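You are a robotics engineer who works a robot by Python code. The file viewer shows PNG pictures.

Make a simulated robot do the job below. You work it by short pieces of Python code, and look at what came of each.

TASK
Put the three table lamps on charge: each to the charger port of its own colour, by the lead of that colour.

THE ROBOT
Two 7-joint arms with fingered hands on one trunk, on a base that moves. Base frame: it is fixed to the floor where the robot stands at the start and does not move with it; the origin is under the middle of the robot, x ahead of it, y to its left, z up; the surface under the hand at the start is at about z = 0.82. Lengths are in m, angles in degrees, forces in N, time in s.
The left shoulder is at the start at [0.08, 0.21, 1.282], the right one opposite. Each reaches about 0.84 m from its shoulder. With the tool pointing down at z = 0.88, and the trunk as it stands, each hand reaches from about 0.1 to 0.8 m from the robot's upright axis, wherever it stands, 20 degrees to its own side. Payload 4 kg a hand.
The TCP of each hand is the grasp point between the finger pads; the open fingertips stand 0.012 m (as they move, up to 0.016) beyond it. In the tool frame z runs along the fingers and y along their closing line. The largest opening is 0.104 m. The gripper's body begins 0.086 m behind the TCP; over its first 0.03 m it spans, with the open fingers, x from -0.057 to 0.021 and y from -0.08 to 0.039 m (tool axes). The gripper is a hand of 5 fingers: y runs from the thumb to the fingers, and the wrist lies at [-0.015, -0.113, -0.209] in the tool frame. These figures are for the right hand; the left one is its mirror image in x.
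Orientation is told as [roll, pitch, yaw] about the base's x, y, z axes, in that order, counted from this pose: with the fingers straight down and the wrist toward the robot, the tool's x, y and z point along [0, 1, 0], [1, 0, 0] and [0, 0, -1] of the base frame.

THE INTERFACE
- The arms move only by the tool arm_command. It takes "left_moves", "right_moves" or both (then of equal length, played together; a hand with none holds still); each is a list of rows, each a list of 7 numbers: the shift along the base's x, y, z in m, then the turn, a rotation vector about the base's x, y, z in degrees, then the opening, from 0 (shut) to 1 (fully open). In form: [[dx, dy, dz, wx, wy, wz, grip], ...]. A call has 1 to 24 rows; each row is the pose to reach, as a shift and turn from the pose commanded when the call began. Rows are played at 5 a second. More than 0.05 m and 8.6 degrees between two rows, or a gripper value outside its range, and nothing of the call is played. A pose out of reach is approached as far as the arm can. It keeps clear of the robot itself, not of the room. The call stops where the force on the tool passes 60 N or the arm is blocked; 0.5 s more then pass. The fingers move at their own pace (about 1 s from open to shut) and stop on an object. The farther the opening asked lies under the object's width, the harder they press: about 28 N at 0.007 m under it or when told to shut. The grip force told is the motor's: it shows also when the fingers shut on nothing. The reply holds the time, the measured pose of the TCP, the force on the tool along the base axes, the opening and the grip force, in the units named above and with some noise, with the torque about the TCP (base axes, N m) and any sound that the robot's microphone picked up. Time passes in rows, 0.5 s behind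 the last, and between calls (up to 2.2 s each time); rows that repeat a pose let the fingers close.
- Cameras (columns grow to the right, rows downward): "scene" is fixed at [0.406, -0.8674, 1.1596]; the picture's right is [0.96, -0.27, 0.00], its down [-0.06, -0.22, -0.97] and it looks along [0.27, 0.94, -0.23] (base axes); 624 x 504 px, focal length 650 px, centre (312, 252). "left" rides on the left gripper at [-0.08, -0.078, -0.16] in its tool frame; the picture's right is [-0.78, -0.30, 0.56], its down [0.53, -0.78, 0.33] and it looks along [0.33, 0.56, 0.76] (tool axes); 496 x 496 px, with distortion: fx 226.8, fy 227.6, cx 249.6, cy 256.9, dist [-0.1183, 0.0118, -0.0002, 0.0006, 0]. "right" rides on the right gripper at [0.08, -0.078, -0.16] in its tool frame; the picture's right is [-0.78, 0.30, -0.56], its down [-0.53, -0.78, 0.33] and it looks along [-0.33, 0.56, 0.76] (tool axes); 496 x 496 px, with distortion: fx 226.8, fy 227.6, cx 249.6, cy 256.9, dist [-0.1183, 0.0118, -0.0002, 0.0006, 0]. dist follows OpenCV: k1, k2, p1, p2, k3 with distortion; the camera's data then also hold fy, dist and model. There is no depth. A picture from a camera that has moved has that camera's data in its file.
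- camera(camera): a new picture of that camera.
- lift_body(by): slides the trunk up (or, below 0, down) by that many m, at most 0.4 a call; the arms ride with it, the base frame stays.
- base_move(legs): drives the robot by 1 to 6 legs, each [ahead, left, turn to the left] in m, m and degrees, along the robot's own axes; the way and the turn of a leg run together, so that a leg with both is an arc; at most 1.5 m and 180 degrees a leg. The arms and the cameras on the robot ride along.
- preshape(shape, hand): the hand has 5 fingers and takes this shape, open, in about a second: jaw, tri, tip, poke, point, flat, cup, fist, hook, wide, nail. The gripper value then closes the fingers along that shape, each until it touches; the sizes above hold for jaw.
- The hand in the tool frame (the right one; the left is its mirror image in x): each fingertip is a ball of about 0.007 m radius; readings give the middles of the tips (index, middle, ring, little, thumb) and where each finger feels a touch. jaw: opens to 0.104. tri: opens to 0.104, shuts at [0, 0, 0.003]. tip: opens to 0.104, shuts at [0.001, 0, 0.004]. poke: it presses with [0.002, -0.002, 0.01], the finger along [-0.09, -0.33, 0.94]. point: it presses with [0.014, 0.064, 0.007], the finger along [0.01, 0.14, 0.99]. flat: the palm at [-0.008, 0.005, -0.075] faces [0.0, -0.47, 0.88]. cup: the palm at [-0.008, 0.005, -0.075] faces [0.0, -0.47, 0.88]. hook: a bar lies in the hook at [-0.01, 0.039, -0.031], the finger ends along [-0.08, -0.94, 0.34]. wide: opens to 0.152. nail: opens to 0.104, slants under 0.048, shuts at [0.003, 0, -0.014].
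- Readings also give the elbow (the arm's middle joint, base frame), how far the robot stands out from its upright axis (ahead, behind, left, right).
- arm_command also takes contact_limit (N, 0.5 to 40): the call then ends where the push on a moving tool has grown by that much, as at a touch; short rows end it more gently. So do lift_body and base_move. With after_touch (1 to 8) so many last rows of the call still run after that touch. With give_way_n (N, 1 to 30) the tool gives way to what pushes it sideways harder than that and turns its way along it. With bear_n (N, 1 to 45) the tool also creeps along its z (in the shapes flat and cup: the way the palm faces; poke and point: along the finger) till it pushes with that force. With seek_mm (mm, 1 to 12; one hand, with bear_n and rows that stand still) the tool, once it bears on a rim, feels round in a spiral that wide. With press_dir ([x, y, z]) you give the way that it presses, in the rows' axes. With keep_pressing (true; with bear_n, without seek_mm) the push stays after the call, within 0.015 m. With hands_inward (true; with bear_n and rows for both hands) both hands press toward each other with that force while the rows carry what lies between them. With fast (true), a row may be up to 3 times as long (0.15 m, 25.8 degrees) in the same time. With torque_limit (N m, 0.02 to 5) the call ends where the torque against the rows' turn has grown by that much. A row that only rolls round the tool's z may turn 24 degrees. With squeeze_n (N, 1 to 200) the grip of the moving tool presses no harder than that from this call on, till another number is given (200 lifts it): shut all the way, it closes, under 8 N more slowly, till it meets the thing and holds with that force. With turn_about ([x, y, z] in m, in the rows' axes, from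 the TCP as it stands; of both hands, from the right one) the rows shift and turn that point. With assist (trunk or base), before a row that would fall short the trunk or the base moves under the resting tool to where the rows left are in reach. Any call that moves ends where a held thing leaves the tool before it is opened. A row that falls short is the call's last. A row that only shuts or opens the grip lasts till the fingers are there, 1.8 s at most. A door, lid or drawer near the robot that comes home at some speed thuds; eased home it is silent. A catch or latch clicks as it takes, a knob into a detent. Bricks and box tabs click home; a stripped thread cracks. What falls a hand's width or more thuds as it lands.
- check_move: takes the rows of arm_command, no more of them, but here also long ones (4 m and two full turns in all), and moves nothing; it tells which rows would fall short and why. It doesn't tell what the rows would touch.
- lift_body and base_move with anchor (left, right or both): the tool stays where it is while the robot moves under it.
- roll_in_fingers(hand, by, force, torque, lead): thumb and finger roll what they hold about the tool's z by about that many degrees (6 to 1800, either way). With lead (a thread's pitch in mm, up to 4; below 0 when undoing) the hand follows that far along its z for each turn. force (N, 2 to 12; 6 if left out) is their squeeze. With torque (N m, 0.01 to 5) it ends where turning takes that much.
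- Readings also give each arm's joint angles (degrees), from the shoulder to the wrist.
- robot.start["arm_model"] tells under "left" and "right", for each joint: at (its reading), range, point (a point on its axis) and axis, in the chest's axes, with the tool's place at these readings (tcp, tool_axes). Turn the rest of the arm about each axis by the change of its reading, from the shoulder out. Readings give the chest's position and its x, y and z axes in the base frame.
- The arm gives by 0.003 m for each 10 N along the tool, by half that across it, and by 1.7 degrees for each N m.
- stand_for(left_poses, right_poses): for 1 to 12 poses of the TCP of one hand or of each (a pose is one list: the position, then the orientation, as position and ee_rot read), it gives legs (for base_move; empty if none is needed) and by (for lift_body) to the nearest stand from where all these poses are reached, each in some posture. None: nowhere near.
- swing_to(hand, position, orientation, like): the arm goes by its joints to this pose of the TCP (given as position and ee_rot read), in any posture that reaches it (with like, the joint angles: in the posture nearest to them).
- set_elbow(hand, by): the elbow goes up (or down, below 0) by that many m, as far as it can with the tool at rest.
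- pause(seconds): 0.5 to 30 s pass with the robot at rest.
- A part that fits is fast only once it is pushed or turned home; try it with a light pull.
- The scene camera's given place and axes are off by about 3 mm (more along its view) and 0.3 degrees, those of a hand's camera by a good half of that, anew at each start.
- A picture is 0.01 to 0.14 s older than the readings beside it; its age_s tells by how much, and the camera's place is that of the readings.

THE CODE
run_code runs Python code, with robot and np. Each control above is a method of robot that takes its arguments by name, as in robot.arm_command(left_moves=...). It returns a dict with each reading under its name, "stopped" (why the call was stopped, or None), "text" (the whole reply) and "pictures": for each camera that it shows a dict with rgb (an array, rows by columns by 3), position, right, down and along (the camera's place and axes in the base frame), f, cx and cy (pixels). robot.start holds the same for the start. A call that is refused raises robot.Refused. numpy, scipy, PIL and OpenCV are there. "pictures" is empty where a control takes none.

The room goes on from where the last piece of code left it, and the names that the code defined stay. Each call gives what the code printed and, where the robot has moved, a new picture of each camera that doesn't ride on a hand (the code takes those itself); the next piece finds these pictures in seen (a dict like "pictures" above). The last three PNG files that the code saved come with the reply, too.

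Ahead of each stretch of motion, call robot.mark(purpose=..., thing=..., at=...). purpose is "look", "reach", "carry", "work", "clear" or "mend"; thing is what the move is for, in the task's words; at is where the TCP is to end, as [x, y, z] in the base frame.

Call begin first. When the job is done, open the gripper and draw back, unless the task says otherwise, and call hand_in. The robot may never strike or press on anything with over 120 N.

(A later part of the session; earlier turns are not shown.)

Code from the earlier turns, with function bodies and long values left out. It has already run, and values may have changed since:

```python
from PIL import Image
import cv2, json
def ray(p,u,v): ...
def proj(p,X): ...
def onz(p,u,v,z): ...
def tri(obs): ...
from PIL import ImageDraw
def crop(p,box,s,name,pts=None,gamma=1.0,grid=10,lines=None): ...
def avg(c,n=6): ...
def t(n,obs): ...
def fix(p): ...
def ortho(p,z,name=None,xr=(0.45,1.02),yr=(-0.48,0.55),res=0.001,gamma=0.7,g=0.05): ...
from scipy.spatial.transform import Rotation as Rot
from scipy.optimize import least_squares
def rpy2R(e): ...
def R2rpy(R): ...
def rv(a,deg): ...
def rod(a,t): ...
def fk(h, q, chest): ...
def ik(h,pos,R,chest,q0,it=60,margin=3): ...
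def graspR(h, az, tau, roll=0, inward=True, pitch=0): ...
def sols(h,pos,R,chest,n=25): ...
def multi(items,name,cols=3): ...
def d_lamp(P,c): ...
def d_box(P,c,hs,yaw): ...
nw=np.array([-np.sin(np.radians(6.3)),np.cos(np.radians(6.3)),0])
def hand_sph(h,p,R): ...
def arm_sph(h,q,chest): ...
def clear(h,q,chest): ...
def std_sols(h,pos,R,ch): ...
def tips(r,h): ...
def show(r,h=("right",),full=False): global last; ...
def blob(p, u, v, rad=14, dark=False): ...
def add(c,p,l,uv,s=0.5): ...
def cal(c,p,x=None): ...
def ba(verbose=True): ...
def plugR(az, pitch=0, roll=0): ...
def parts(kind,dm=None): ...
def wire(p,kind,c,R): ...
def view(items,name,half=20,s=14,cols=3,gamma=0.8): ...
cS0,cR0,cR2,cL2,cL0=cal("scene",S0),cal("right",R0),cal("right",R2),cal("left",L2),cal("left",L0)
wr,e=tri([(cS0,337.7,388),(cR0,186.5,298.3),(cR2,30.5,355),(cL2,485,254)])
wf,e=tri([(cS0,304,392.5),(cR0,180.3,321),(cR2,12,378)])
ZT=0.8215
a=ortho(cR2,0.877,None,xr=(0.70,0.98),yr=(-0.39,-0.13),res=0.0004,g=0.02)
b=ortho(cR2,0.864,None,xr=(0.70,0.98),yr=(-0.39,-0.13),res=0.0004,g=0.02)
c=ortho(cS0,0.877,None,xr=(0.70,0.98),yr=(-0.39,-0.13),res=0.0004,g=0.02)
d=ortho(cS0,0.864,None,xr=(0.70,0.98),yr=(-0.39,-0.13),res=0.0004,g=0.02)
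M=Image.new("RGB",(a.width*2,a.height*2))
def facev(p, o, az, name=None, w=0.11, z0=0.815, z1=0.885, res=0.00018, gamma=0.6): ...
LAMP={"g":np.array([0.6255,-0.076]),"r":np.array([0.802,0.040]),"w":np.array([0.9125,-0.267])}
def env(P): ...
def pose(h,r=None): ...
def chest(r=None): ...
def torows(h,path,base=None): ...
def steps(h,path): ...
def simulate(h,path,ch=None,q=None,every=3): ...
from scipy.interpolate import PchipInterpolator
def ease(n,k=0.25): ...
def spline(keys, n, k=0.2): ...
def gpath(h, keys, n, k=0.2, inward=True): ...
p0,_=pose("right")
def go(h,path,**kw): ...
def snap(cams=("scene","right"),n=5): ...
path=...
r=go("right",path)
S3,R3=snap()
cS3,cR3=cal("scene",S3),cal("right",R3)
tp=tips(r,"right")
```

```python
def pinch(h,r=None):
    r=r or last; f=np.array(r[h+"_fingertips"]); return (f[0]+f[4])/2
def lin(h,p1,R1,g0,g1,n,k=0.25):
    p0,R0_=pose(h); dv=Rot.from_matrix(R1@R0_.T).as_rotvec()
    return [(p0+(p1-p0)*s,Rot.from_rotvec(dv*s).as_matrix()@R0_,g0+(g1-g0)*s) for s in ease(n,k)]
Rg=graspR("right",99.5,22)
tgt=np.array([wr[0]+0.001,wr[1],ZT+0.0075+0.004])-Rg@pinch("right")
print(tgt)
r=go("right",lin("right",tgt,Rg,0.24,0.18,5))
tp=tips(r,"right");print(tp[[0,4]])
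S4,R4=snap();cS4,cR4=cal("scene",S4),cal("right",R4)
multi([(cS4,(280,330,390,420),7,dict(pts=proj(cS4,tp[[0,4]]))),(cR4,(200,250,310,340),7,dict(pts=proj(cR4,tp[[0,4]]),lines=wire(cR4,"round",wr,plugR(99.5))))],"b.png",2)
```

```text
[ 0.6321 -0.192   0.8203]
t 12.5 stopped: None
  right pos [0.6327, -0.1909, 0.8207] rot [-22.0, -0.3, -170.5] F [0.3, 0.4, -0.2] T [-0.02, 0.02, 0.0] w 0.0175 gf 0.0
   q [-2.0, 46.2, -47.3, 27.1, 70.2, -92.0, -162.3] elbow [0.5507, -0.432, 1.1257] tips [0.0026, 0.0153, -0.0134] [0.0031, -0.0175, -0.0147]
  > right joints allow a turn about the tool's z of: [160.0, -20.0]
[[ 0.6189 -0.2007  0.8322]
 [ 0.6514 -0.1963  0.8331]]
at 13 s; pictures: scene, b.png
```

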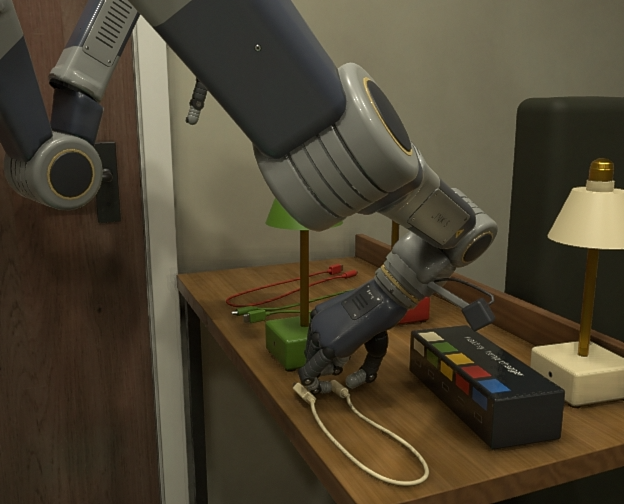

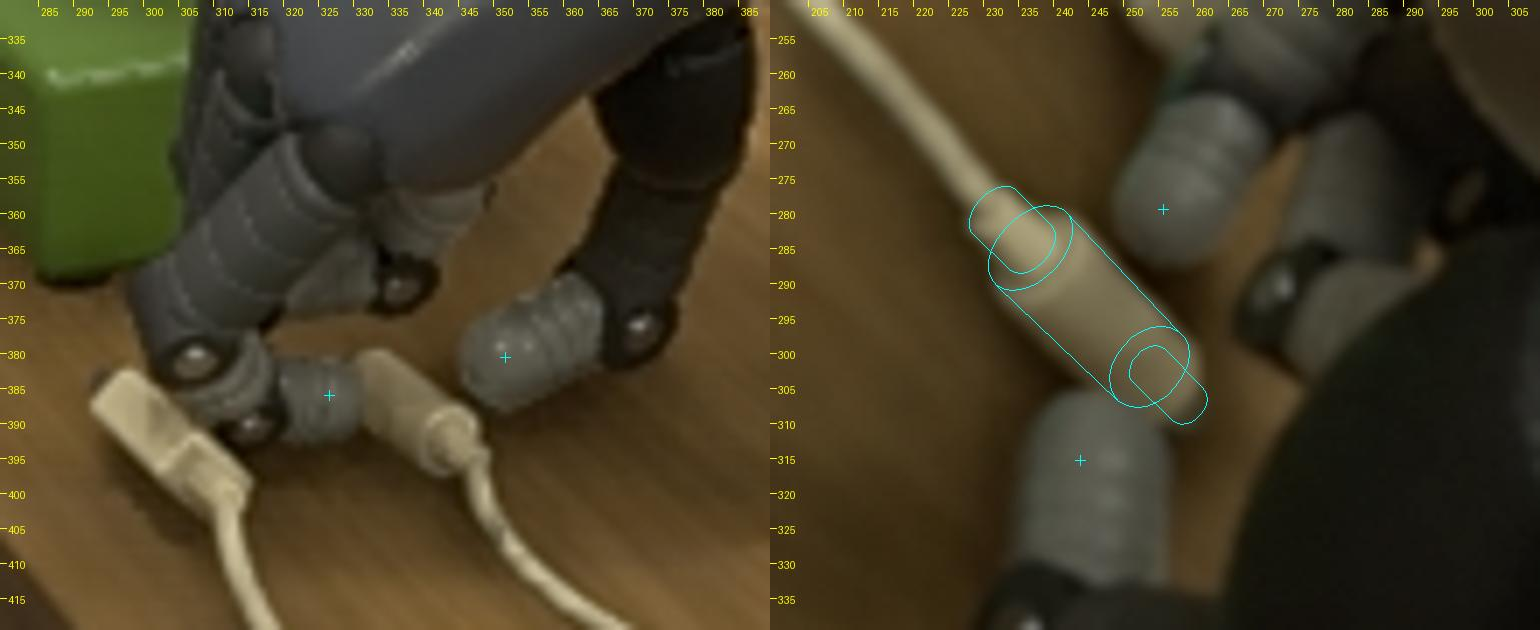

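```python
r=robot.arm_command(right_moves=[[-0.001,0,0,0,0,0,0.18]]*2,bear_n=3,press_dir=[0,0,-1]); show(r); print(tips(r,"right")[[0,4]])
r=robot.arm_command(right_moves=[[0,0,0,0,0,0,0]]*2,bear_n=3,press_dir=[0,0,-1],squeeze_n=6); show(r); print(tips(r,"right")[[0,4]])
tp=tips(r,"right")
S4,R4=snap();cS4,cR4=cal("scene",S4),cal("right",R4)
multi([(cS4,(280,330,390,420),7,dict(pts=proj(cS4,tp[[0,4]]))),(cR4,(200,250,310,340),7,dict(pts=proj(cR4,tp[[0,4]]),lines=wire(cR4,"round",wr,plugR(99.5))))],"b.png",2)
```

```text
t 13.2 stopped: None
  right pos [0.6311, -0.1922, 0.8176] rot [-22.0, -0.3, -170.5] F [0.2, 1.0, 0.2] T [-0.03, 0.0, 0.02] w 0.0175 gf 0.1
   q [-2.2, 46.1, -47.3, 26.7, 70.2, -91.6, -162.6] elbow [0.5492, -0.4343, 1.1228] tips [0.0026, 0.0153, -0.0134] [0.0032, -0.0178, -0.0149]
  > right joints allow a turn about the tool's z of: [150.0, -20.0]
[[ 0.6173 -0.202   0.8291]
 [ 0.6501 -0.1977  0.8301]]
t 15.0 stopped: None
  right pos [0.6322, -0.1914, 0.8169] rot [-22.0, -0.3, -170.5] F [-0.1, -0.9, 2.5] T [-0.05, 0.0, -0.02] w 0.0067 gf 5.5
   q [-2.6, 46.3, -47.2, 25.8, 70.3, -91.3, -163.0] elbow [0.551, -0.4304, 1.1265] tips [0.0038, 0.0088, -0.0135] [0.0026, -0.013, -0.015]
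  > right_touch: [[0.0032, 0.0043, -0.0098], -, -, -, [0.0017, -0.0069, -0.0118]]
  > right joints allow a turn about the tool's z of: [150.0, -10.0]
[[ 0.625  -0.2013  0.828 ]
 [ 0.6464 -0.1972  0.8298]]
at 15 s; pictures: scene, b.png
```

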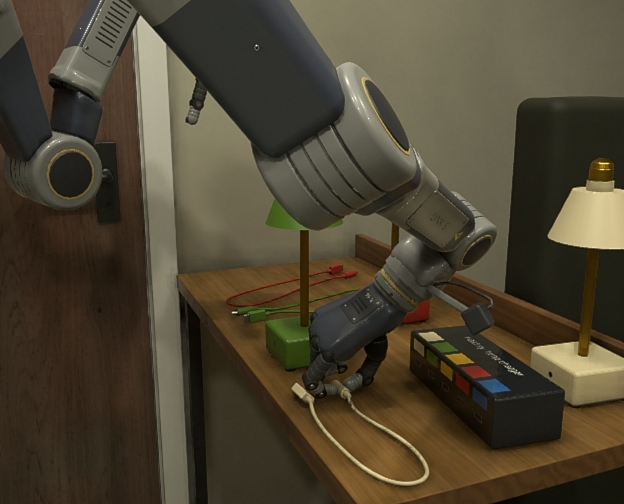

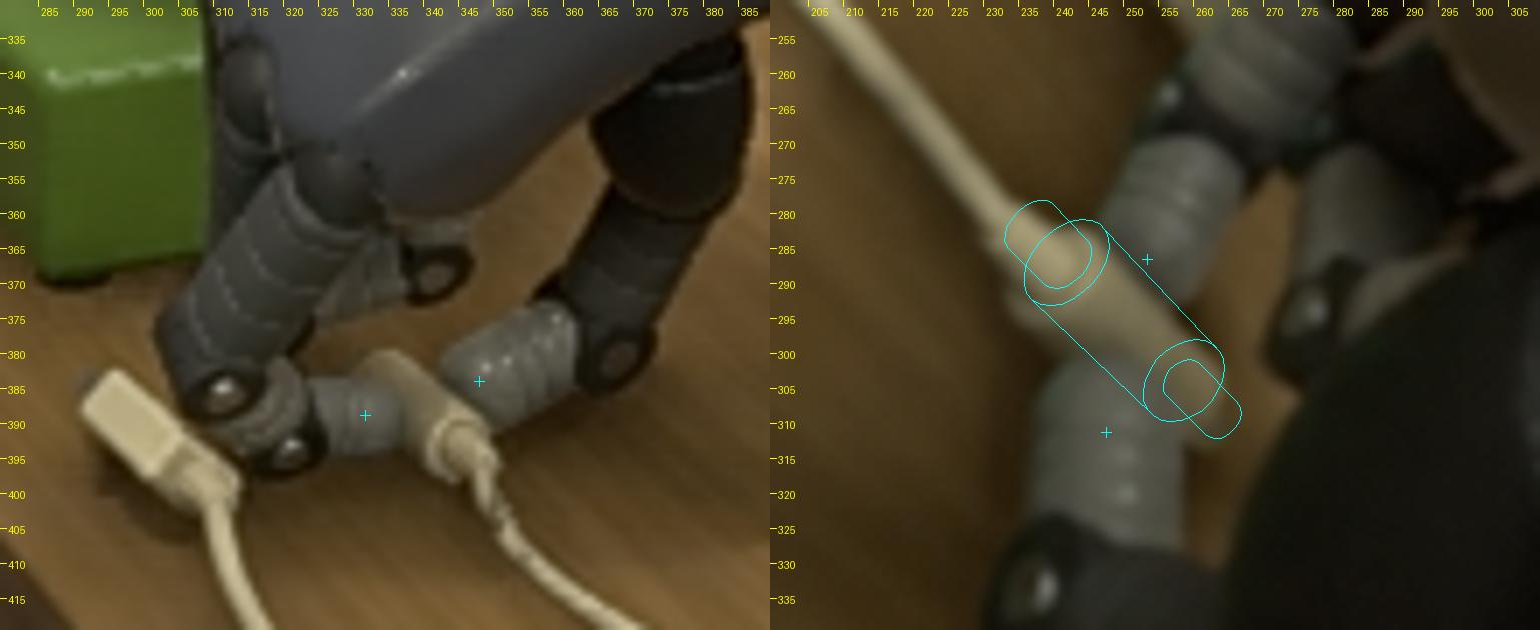

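```python
robot.mark(purpose="carry",thing="round plug of the white lead to the white lamp",at=[0.86,-0.267,0.835])
r=robot.arm_command(right_moves=[[0,0,z,0,0,0,0] for z in (0.006,0.014,0.024,0.036,0.046)],squeeze_n=10); show(r); print(tips(r,"right")[[0,4]])
tp=tips(r,"right")
S5,R5=snap();cS5,cR5=cal("scene",S5),cal("right",R5); r5=r
multi([(cS5,(280,300,450,500),5,dict(pts=proj(cS5,tp[[0,4]]))),(cR5,(200,250,300,340),8,dict(pts=proj(cR5,tp[[0,4]])))],"b.png",2)
```

```text
t 16.6 stopped: None
  right pos [0.6338, -0.1926, 0.8605] rot [-22.0, -0.3, -170.5] F [0.4, 0.5, -0.3] T [-0.02, -0.01, 0.03] w 0.0051 gf 5.5
   q [2.7, 44.8, -47.3, 39.2, 68.6, -97.7, -155.1] elbow [0.5496, -0.4539, 1.1205] tips [0.0034, 0.0092, -0.0129] [0.0026, -0.013, -0.015]
  > right_touch: [[0.0041, 0.0042, -0.0115], -, -, -, [0.0031, -0.0084, -0.0117]]
  > right joints allow a turn about the tool's z of: [320.0, -30.0]
[[ 0.6261 -0.202   0.8712]
 [ 0.648  -0.1984  0.8734]]
at 17 s; pictures: scene, b.png
```

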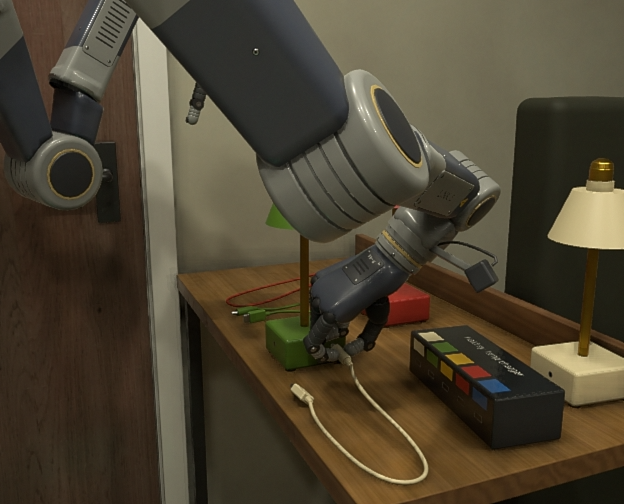

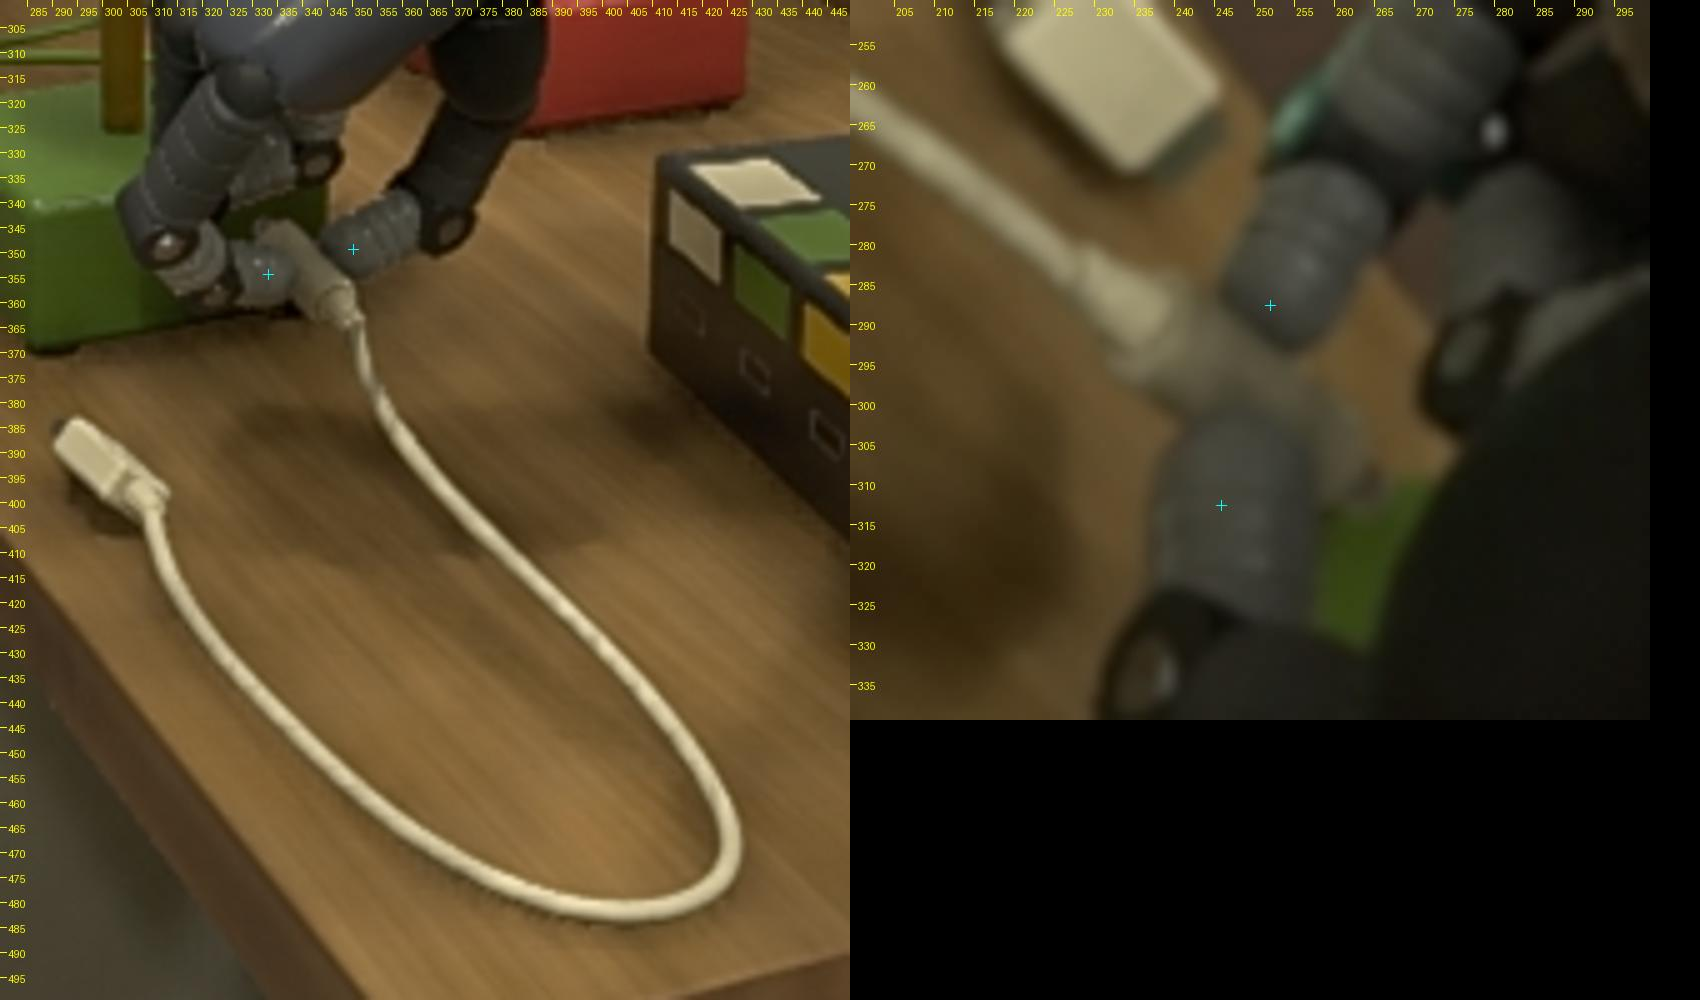

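```python
def axis_fit(obs,L,x0):
    # obs: (pic, axial coordinate, u, v); returns centre, az, pitch
    def res(x):
        a=plugR(x[3],x[4])[:,0]; return np.concatenate([proj(p,x[:3]+a*s)[0]-[u,v] for p,s,u,v in obs])
    s=least_squares(res,x0,x_scale=[.001]*3+[1,1]); return s.x,np.abs(s.fun).max()
multi([(cS5,(322,335,362,375),18,dict(gamma=0.55)),(cR5,(222,275,270,320),16,dict(gamma=0.55))],"a.png",2)
x,e=axis_fit([(cS5,-0.02,348.7,363.3),(cS5,-0.013,345,359.5),(cS5,0.013,335,348),(cR5,-0.02,229.3,283.7),(cR5,-0.013,235.5,289),(cR5,0.013,259,306)],0.026,[0.637,-0.2,0.87,99,0]);print(x,e)
view([(p,x[:3],wire(p,"round",x[:3],plugR(x[3],x[4]))) for p in (cS5,cR5)],"b.png",half=24,s=14,cols=2,gamma=0.55)
```

```text
[ 0.6353 -0.2007  0.8704 99.0576 12.9983] 0.5608972567318062
at 17 s; pictures: a.png, b.png
```

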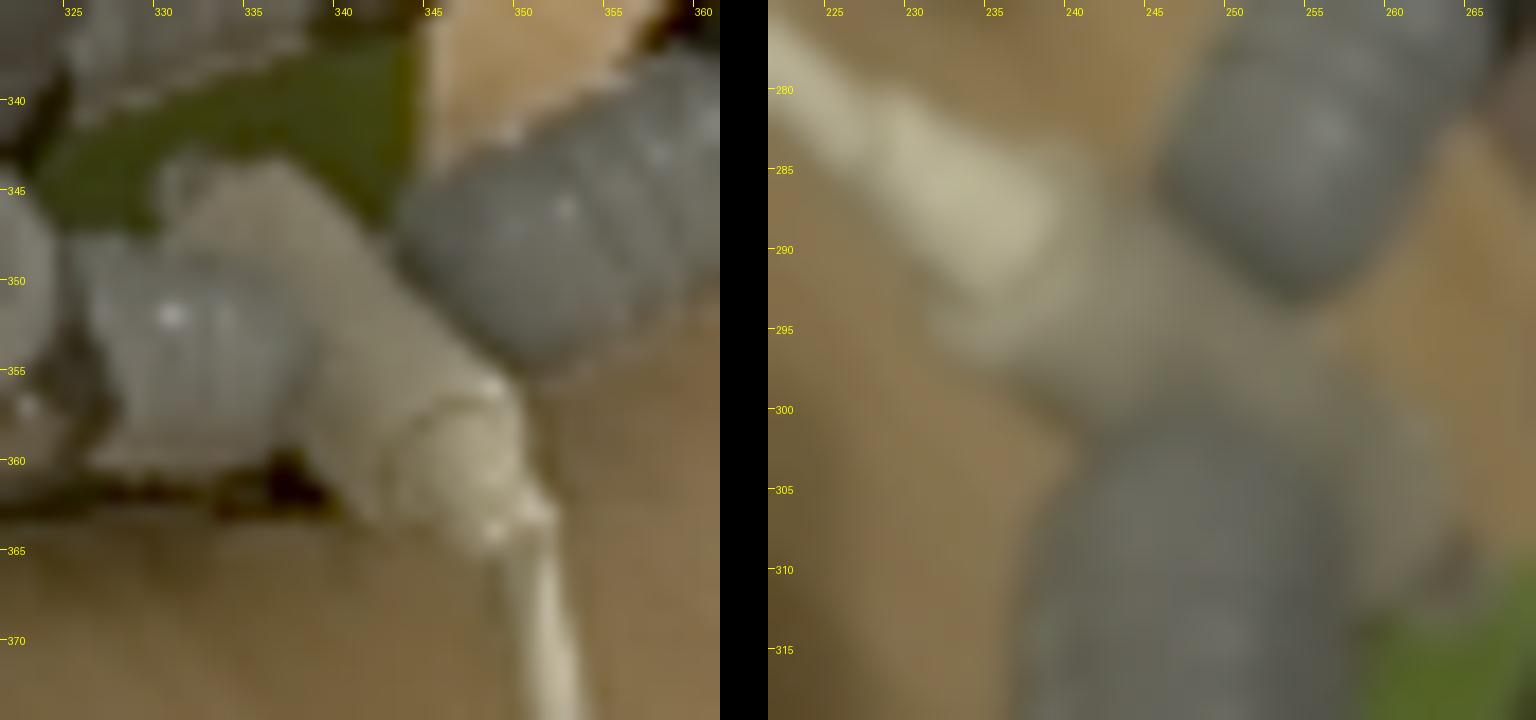

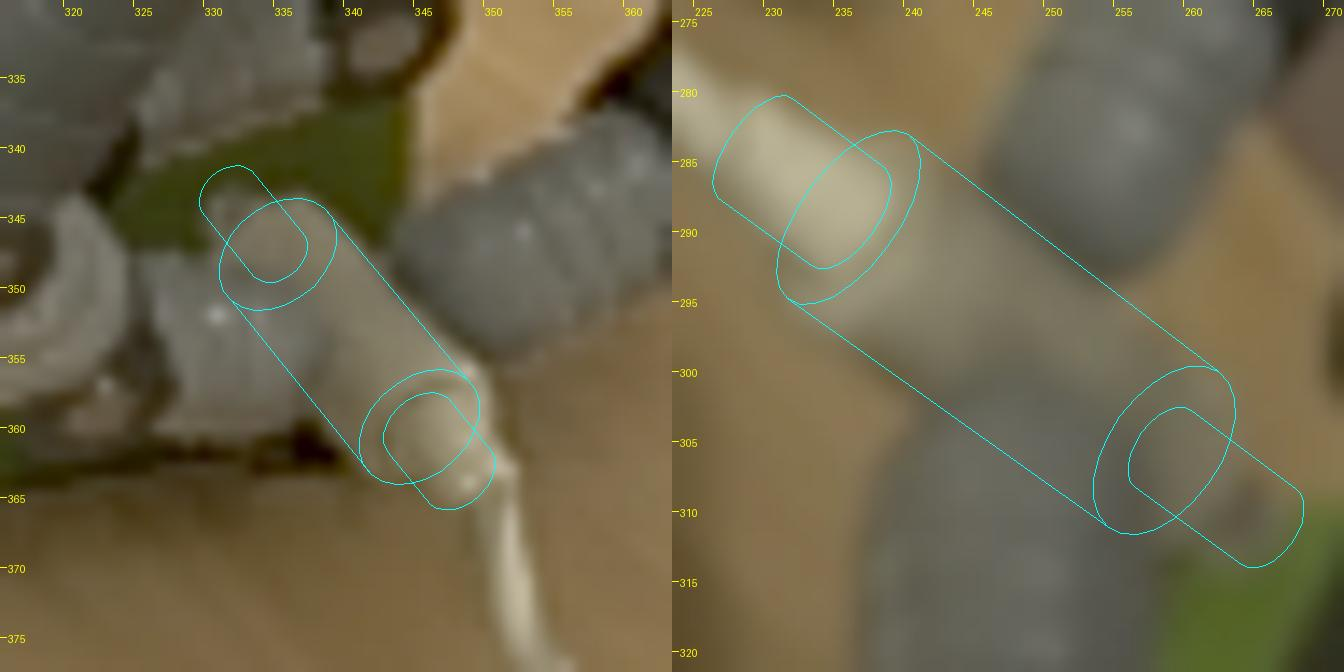

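```python
r=robot.arm_command(right_moves=[[0,0,0,0,0,0,0]]*2,squeeze_n=22); show(r); print(tips(r,"right")[[0,4]])
S6,R6=snap();cS6,cR6=cal("scene",S6),cal("right",R6); r6=r
view([(p,x[:3],wire(p,"round",x[:3],plugR(x[3],x[4]))) for p in (cS6,cR6)],"b.png",half=24,s=14,cols=2,gamma=0.55)
```

```text
t 17.5 stopped: None
  right pos [0.6335, -0.1923, 0.8607] rot [-22.0, -0.3, -170.5] F [0.6, 0.8, 0.2] T [-0.03, 0.0, 0.0] w 0.004 gf 12.7
   q [2.7, 44.8, -47.3, 39.3, 68.7, -97.8, -155.1] elbow [0.5496, -0.4539, 1.1205] tips [0.0088, 0.006, -0.0136] [0.0025, -0.0124, -0.0149]
  > right_touch: [[0.0079, 0.0024, -0.0099], -, -, -, [0.0061, -0.0074, -0.0108]]
  > right joints allow a turn about the tool's z of: [320.0, -30.0]
[[ 0.6298 -0.2064  0.87  ]
 [ 0.6471 -0.198   0.8735]]
at 18 s; pictures: scene, b.png
```

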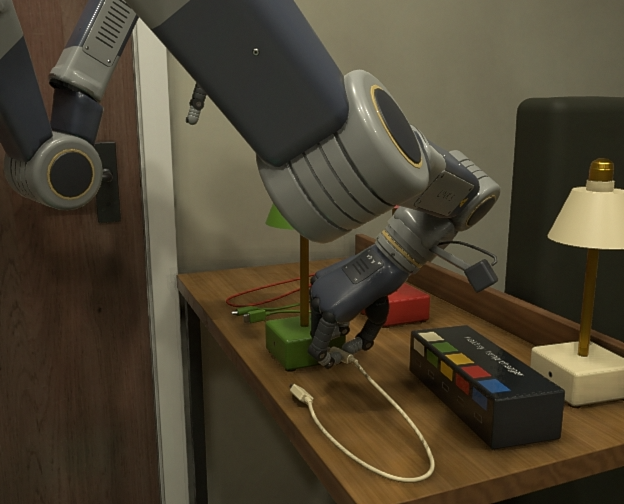

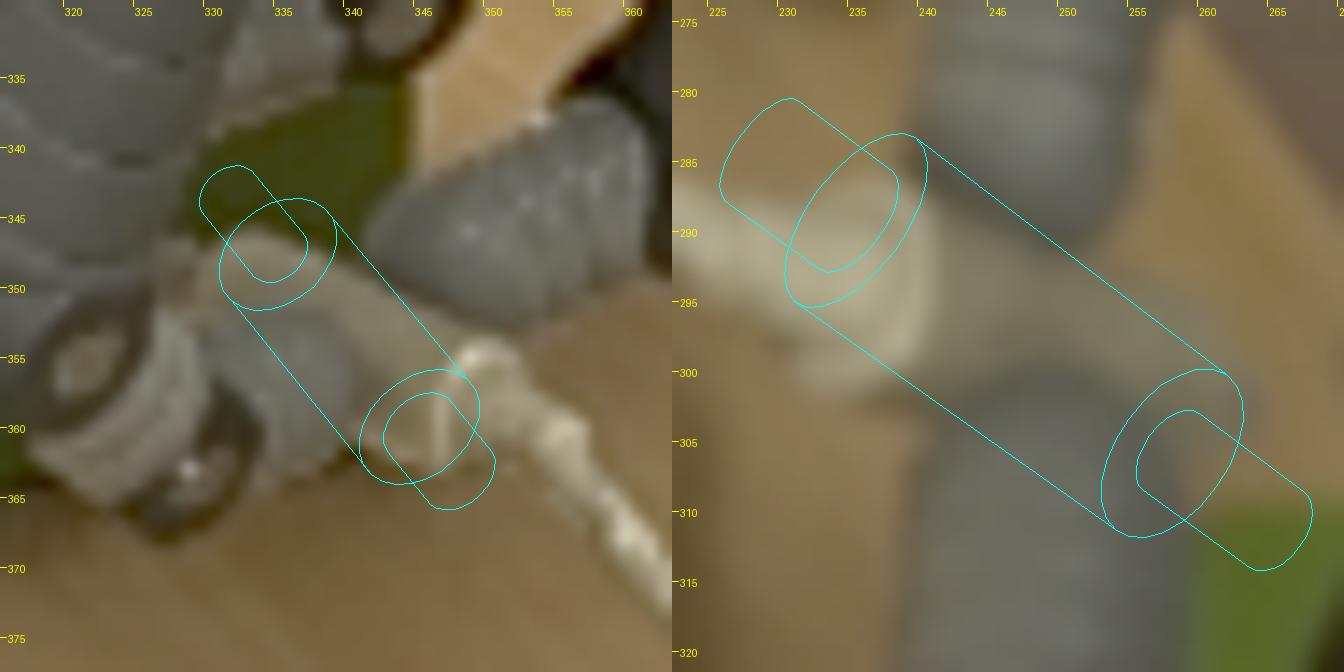

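```python
r=robot.pause(seconds=1.5); show(r); print(tips(r,"right")[[0,4]])
S7,R7=snap();cS7,cR7=cal("scene",S7),cal("right",R7); r7=r
multi([(cS6,(318,335,362,375),15,dict(gamma=0.55)),(cR6,(220,275,270,315),15,dict(gamma=0.55)),(cS7,(318,335,362,375),15,dict(gamma=0.55)),(cR7,(220,275,270,315),15,dict(gamma=0.55))],"a.png",2)
```

```text
t 19.1 stopped: None
  right pos [0.6335, -0.1923, 0.8607] rot [-22.0, -0.3, -170.5] F [-0.5, -0.3, -0.2] T [0.01, 0.02, 0.02] w 0.0038 gf 13.0
   q [2.7, 44.8, -47.3, 39.3, 68.7, -97.8, -155.1] elbow [0.5496, -0.4539, 1.1205] tips [0.0056, 0.0076, -0.0126] [0.0028, -0.0121, -0.0152]
  > right_touch: [[0.0056, 0.0039, -0.0106], -, -, -, [0.0039, -0.007, -0.0107]]
[[ 0.6277 -0.2033  0.8703]
 [ 0.6469 -0.1985  0.8737]]
at 19 s; pictures: scene, a.png
```

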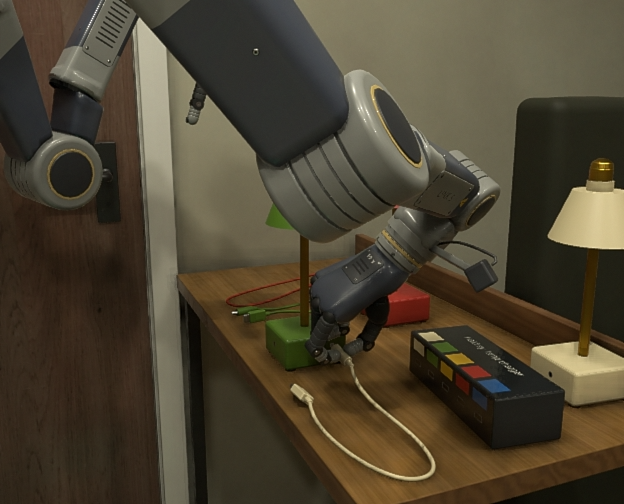

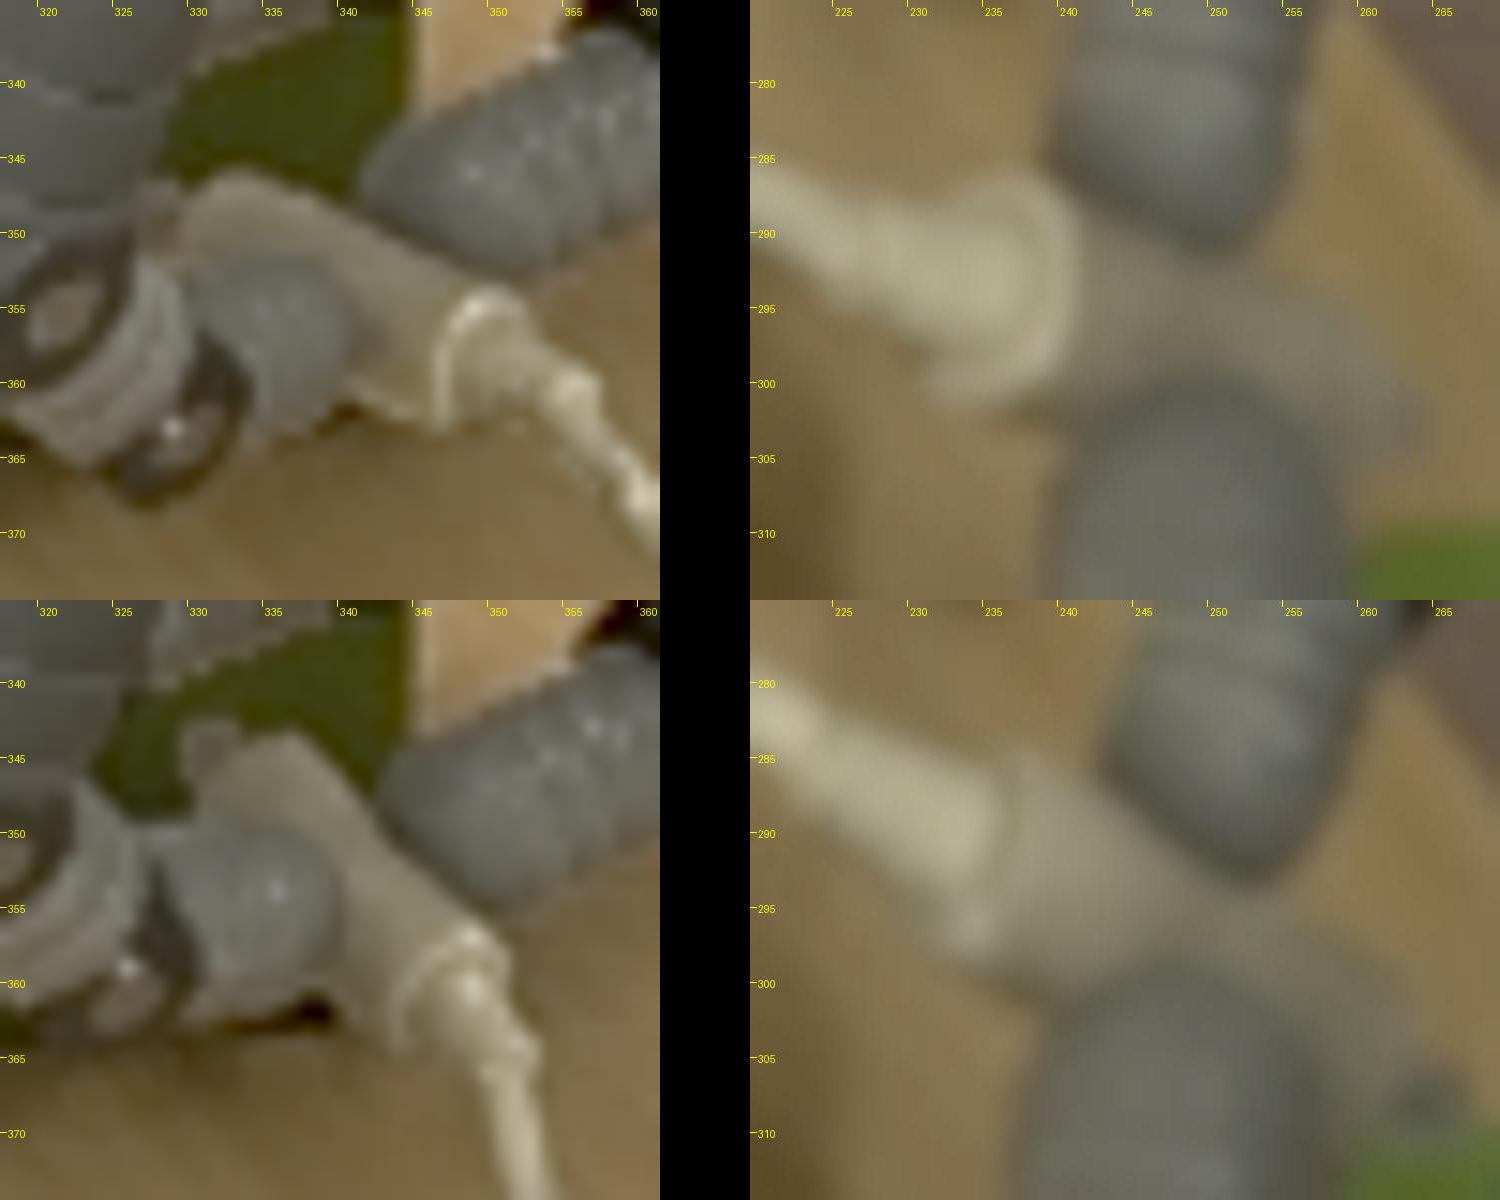

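```python
for i in range(4):
    r=robot.pause(seconds=0.5); print(r["clock"],r["right_width"],r["right_grip_force"],r["right_fingertips"][0],r["right_fingertips"][4],r.get("right_touch"))
last=r
S8,R8=snap();cS8,cR8=cal("scene",S8),cal("right",R8); r8=r
multi([(cS8,(318,335,362,375),15,dict(gamma=0.55)),(cR8,(220,275,270,315),15,dict(gamma=0.55)),(cS8,(280,372,324,412),15,dict(gamma=0.8)),(cR8,(205,235,255,275),15,dict(gamma=0.8))],"a.png",2)
```

```text
19.6 0.0038 13.0 [0.0056, 0.0076, -0.0126] [0.0028, -0.0121, -0.0152] [[0.0049, 0.0026, -0.011], None, None, None, [0.0037, -0.0072, -0.011]]
20.1 0.0039 13.1 [0.0056, 0.0076, -0.0126] [0.0047, -0.0119, -0.0157] [[0.0069, 0.0032, -0.0112], None, None, None, [0.0044, -0.008, -0.0113]]
20.6 0.0039 13.4 [0.0056, 0.0076, -0.0126] [0.0047, -0.0119, -0.0157] [[0.0073, 0.0029, -0.0112], None, None, None, [0.0052, -0.0085, -0.0119]]
21.2 0.0039 13.0 [0.0056, 0.0076, -0.0126] [0.0047, -0.0119, -0.0157] [[0.0067, 0.0033, -0.0112], None, None, None, [0.0055, -0.0075, -0.0115]]
at 21 s; pictures: scene, a.png
```

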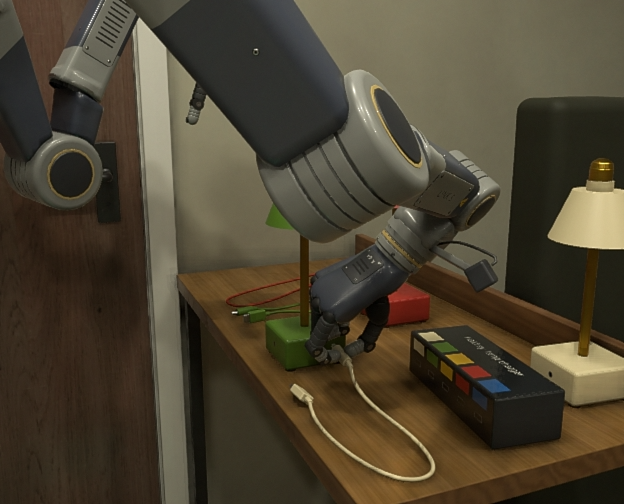

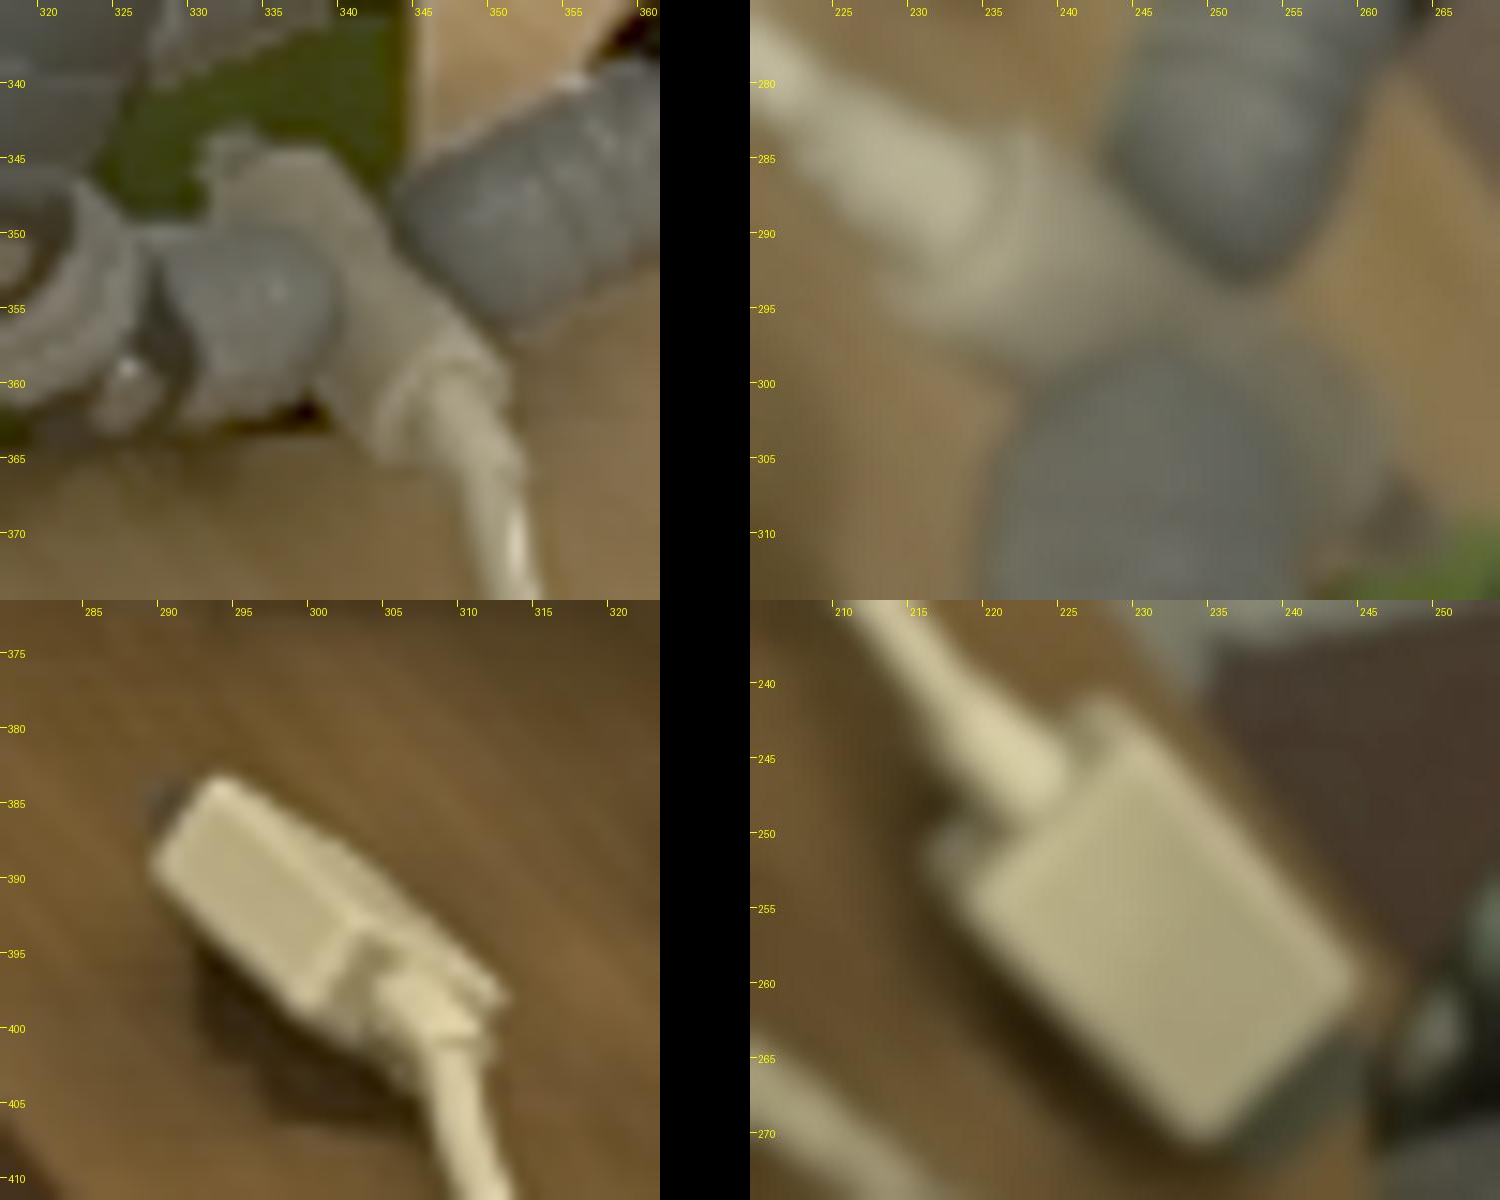

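```python
def ppath(h,keys,n,k=0.2,off=None,inward=True):
    # keys give the pinch point instead of the TCP
    off=pinch(h) if off is None else off
    return [(p-R@off,R,g) for p,R,g in gpath(h,keys,n,k,inward)]
def ppos(h,r=None):
    p,R=pose(h,r); return p+R@pinch(h,r)
pp=ppos("right");print(pp)
path=ppath("right",[[0,*pp,99.5,22,0,0],[0.35,0.69,-0.265,0.912,68,23,0,0],[0.7,0.785,-0.30,0.915,22,25,0,0],[1,0.838,-0.272,0.895,1,26,0,0]],18,0.2)
print(steps("right",path)); simulate("right",path)
c=robot.check_move(right_moves=torows("right",path))["text"];print(c)
if c.startswith("every"):
    r=go("right",path); r9=r
    S9,R9,L9=snap(("scene","right","left"));cS9,cR9,cL9=cal("scene",S9),cal("right",R9),cal("left",L9)
    tp=tips(r,"right")
    multi([(cS9,(480,290,590,390),7,dict(gamma=0.7,pts=proj(cS9,tp[[0,4]]))),(cR9,(195,255,305,355),7,dict(gamma=0.7,pts=proj(cR9,tp[[0,4]])))],"a.png",2)
    crop(R9,(0,0,496,496),2,"b.png",gamma=0.7,grid=20)
```

```text
[ 0.6373 -0.2019  0.8719]
[0.0236 9.8257]
0 [ 0.635 -0.196  0.864] True [   4.   45.  -47.   39.   69.  -98. -155.] [ 0.55 -0.45  1.12] (0.058, 'lamp_g', 'hand')
3 [ 0.656 -0.225  0.886] True [  14.   40.  -45.   51.   67.  -99. -145.] [ 0.53 -0.49  1.1 ] (0.069, 'charger', 'hand')
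6 [ 0.696 -0.257  0.901] True [  23.   36.  -41.   59.   65.  -95. -134.] [ 0.51 -0.52  1.09] (0.075, 'charger', 'hand')
9 [ 0.756 -0.285  0.904] True [  29.   32.  -36.   63.   61.  -83. -119.] [ 0.49 -0.53  1.08] (0.064, 'charger', 'hand')
12 [ 0.809 -0.293  0.903] True [  28.   31.  -33.   64.   55.  -69. -103.] [ 0.49 -0.52  1.08] (0.038, 'lamp_w', 'hand')
15 [ 0.841 -0.278  0.89 ] True [ 23.  32. -32.  59.  50. -57. -92.] [ 0.49 -0.51  1.08] (0.009, 'lamp_w', 'hand')
17 [ 0.849 -0.27   0.885] True [ 21.  33. -31.  57.  49. -53. -89.] [ 0.5  -0.51  1.08] (0.005, 'lamp_w', 'hand')
worst (0.005, 'lamp_w', 'hand', 17)
every row is in reach
right fingertips at the last pose, as now bent (base frame): [[0.836, -0.262, 0.895], [0.83, -0.272, 0.942], [0.841, -0.273, 0.955], [0.85, -0.275, 0.965], [0.836, -0.281, 0.897]]
Traceback (most recent call last):
  File "code25", line 13, in <module>
    r=go("right",path); r9=r
  File "code17", line 3, in go
    r=robot.arm_command(**{h+"_moves":torows(h,path)},**kw); show(r,(h,)); return r
Refused: row 9 steps farther than a row can; nothing moved
at 21 s; pictures: scene
```

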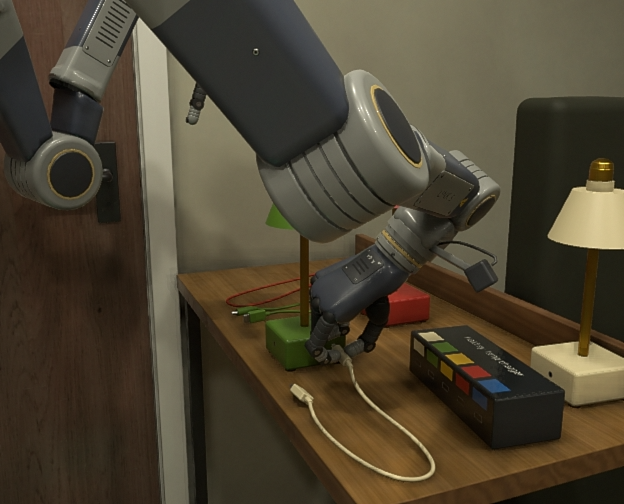

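```python
path=ppath("right",[[0,*pp,99.5,22,0,0],[0.35,0.69,-0.265,0.912,65,23,0,0],[0.7,0.775,-0.30,0.912,26,25,0,0],[1,0.831,-0.271,0.893,1,27,0,0]],21,0.18)
print(steps("right",path)); simulate("right",path,every=5)
r=go("right",path); r9=r
S9,R9,L9=snap(("scene","right","left"));cS9,cR9,cL9=cal("scene",S9),cal("right",R9),cal("left",L9)
tp=tips(r,"right")
multi([(cS9,(480,290,590,390),7,dict(gamma=0.7,pts=proj(cS9,tp[[0,4]]))),(cR9,(195,255,305,355),7,dict(gamma=0.7,pts=proj(cR9,tp[[0,4]])))],"a.png",2)
crop(R9,(0,0,496,496),2,"b.png",gamma=0.7,grid=20)
```

```text
[0.0175 6.6098]
0 [ 0.635 -0.195  0.863] True [   3.   45.  -47.   39.   69.  -98. -155.] [ 0.55 -0.45  1.12] (0.058, 'lamp_g', 'hand')
5 [ 0.672 -0.24   0.896] True [  19.   37.  -43.   57.   66.  -97. -138.] [ 0.52 -0.51  1.09] (0.074, 'charger', 'hand')
10 [ 0.738 -0.28   0.901] True [  29.   32.  -37.   63.   62.  -86. -122.] [ 0.49 -0.53  1.08] (0.067, 'charger', 'hand')
15 [ 0.807 -0.291  0.898] True [  28.   30.  -33.   64.   55.  -68. -104.] [ 0.48 -0.52  1.07] (0.042, 'lamp_w', 'hand')
20 [ 0.842 -0.269  0.883] True [ 21.  31. -32.  59.  47. -53. -89.] [ 0.49 -0.51  1.08] (0.013, 'lamp_w', 'hand')
worst (0.013, 'lamp_w', 'hand', 20)
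t 25.7 stopped: None
  right pos [0.84, -0.2672, 0.8844] rot [-27.0, 0.1, 91.0] F [-0.1, 0.4, 0.6] T [0.0, -0.01, 0.06] w 0.0037 gf 15.5
   q [21.3, 29.9, -30.9, 60.9, 46.2, -53.1, -88.1] elbow [0.4838, -0.5083, 1.0746] tips [0.0038, 0.007, -0.014] [0.0059, -0.0131, -0.0139]
  > right_touch: [[0.0033, 0.0029, -0.0093], -, -, -, [0.0046, -0.0082, -0.0102]]
  > right joints allow a turn about the tool's z of: [50.0, -110.0]
at 26 s; pictures: scene, a.png, b.png
```

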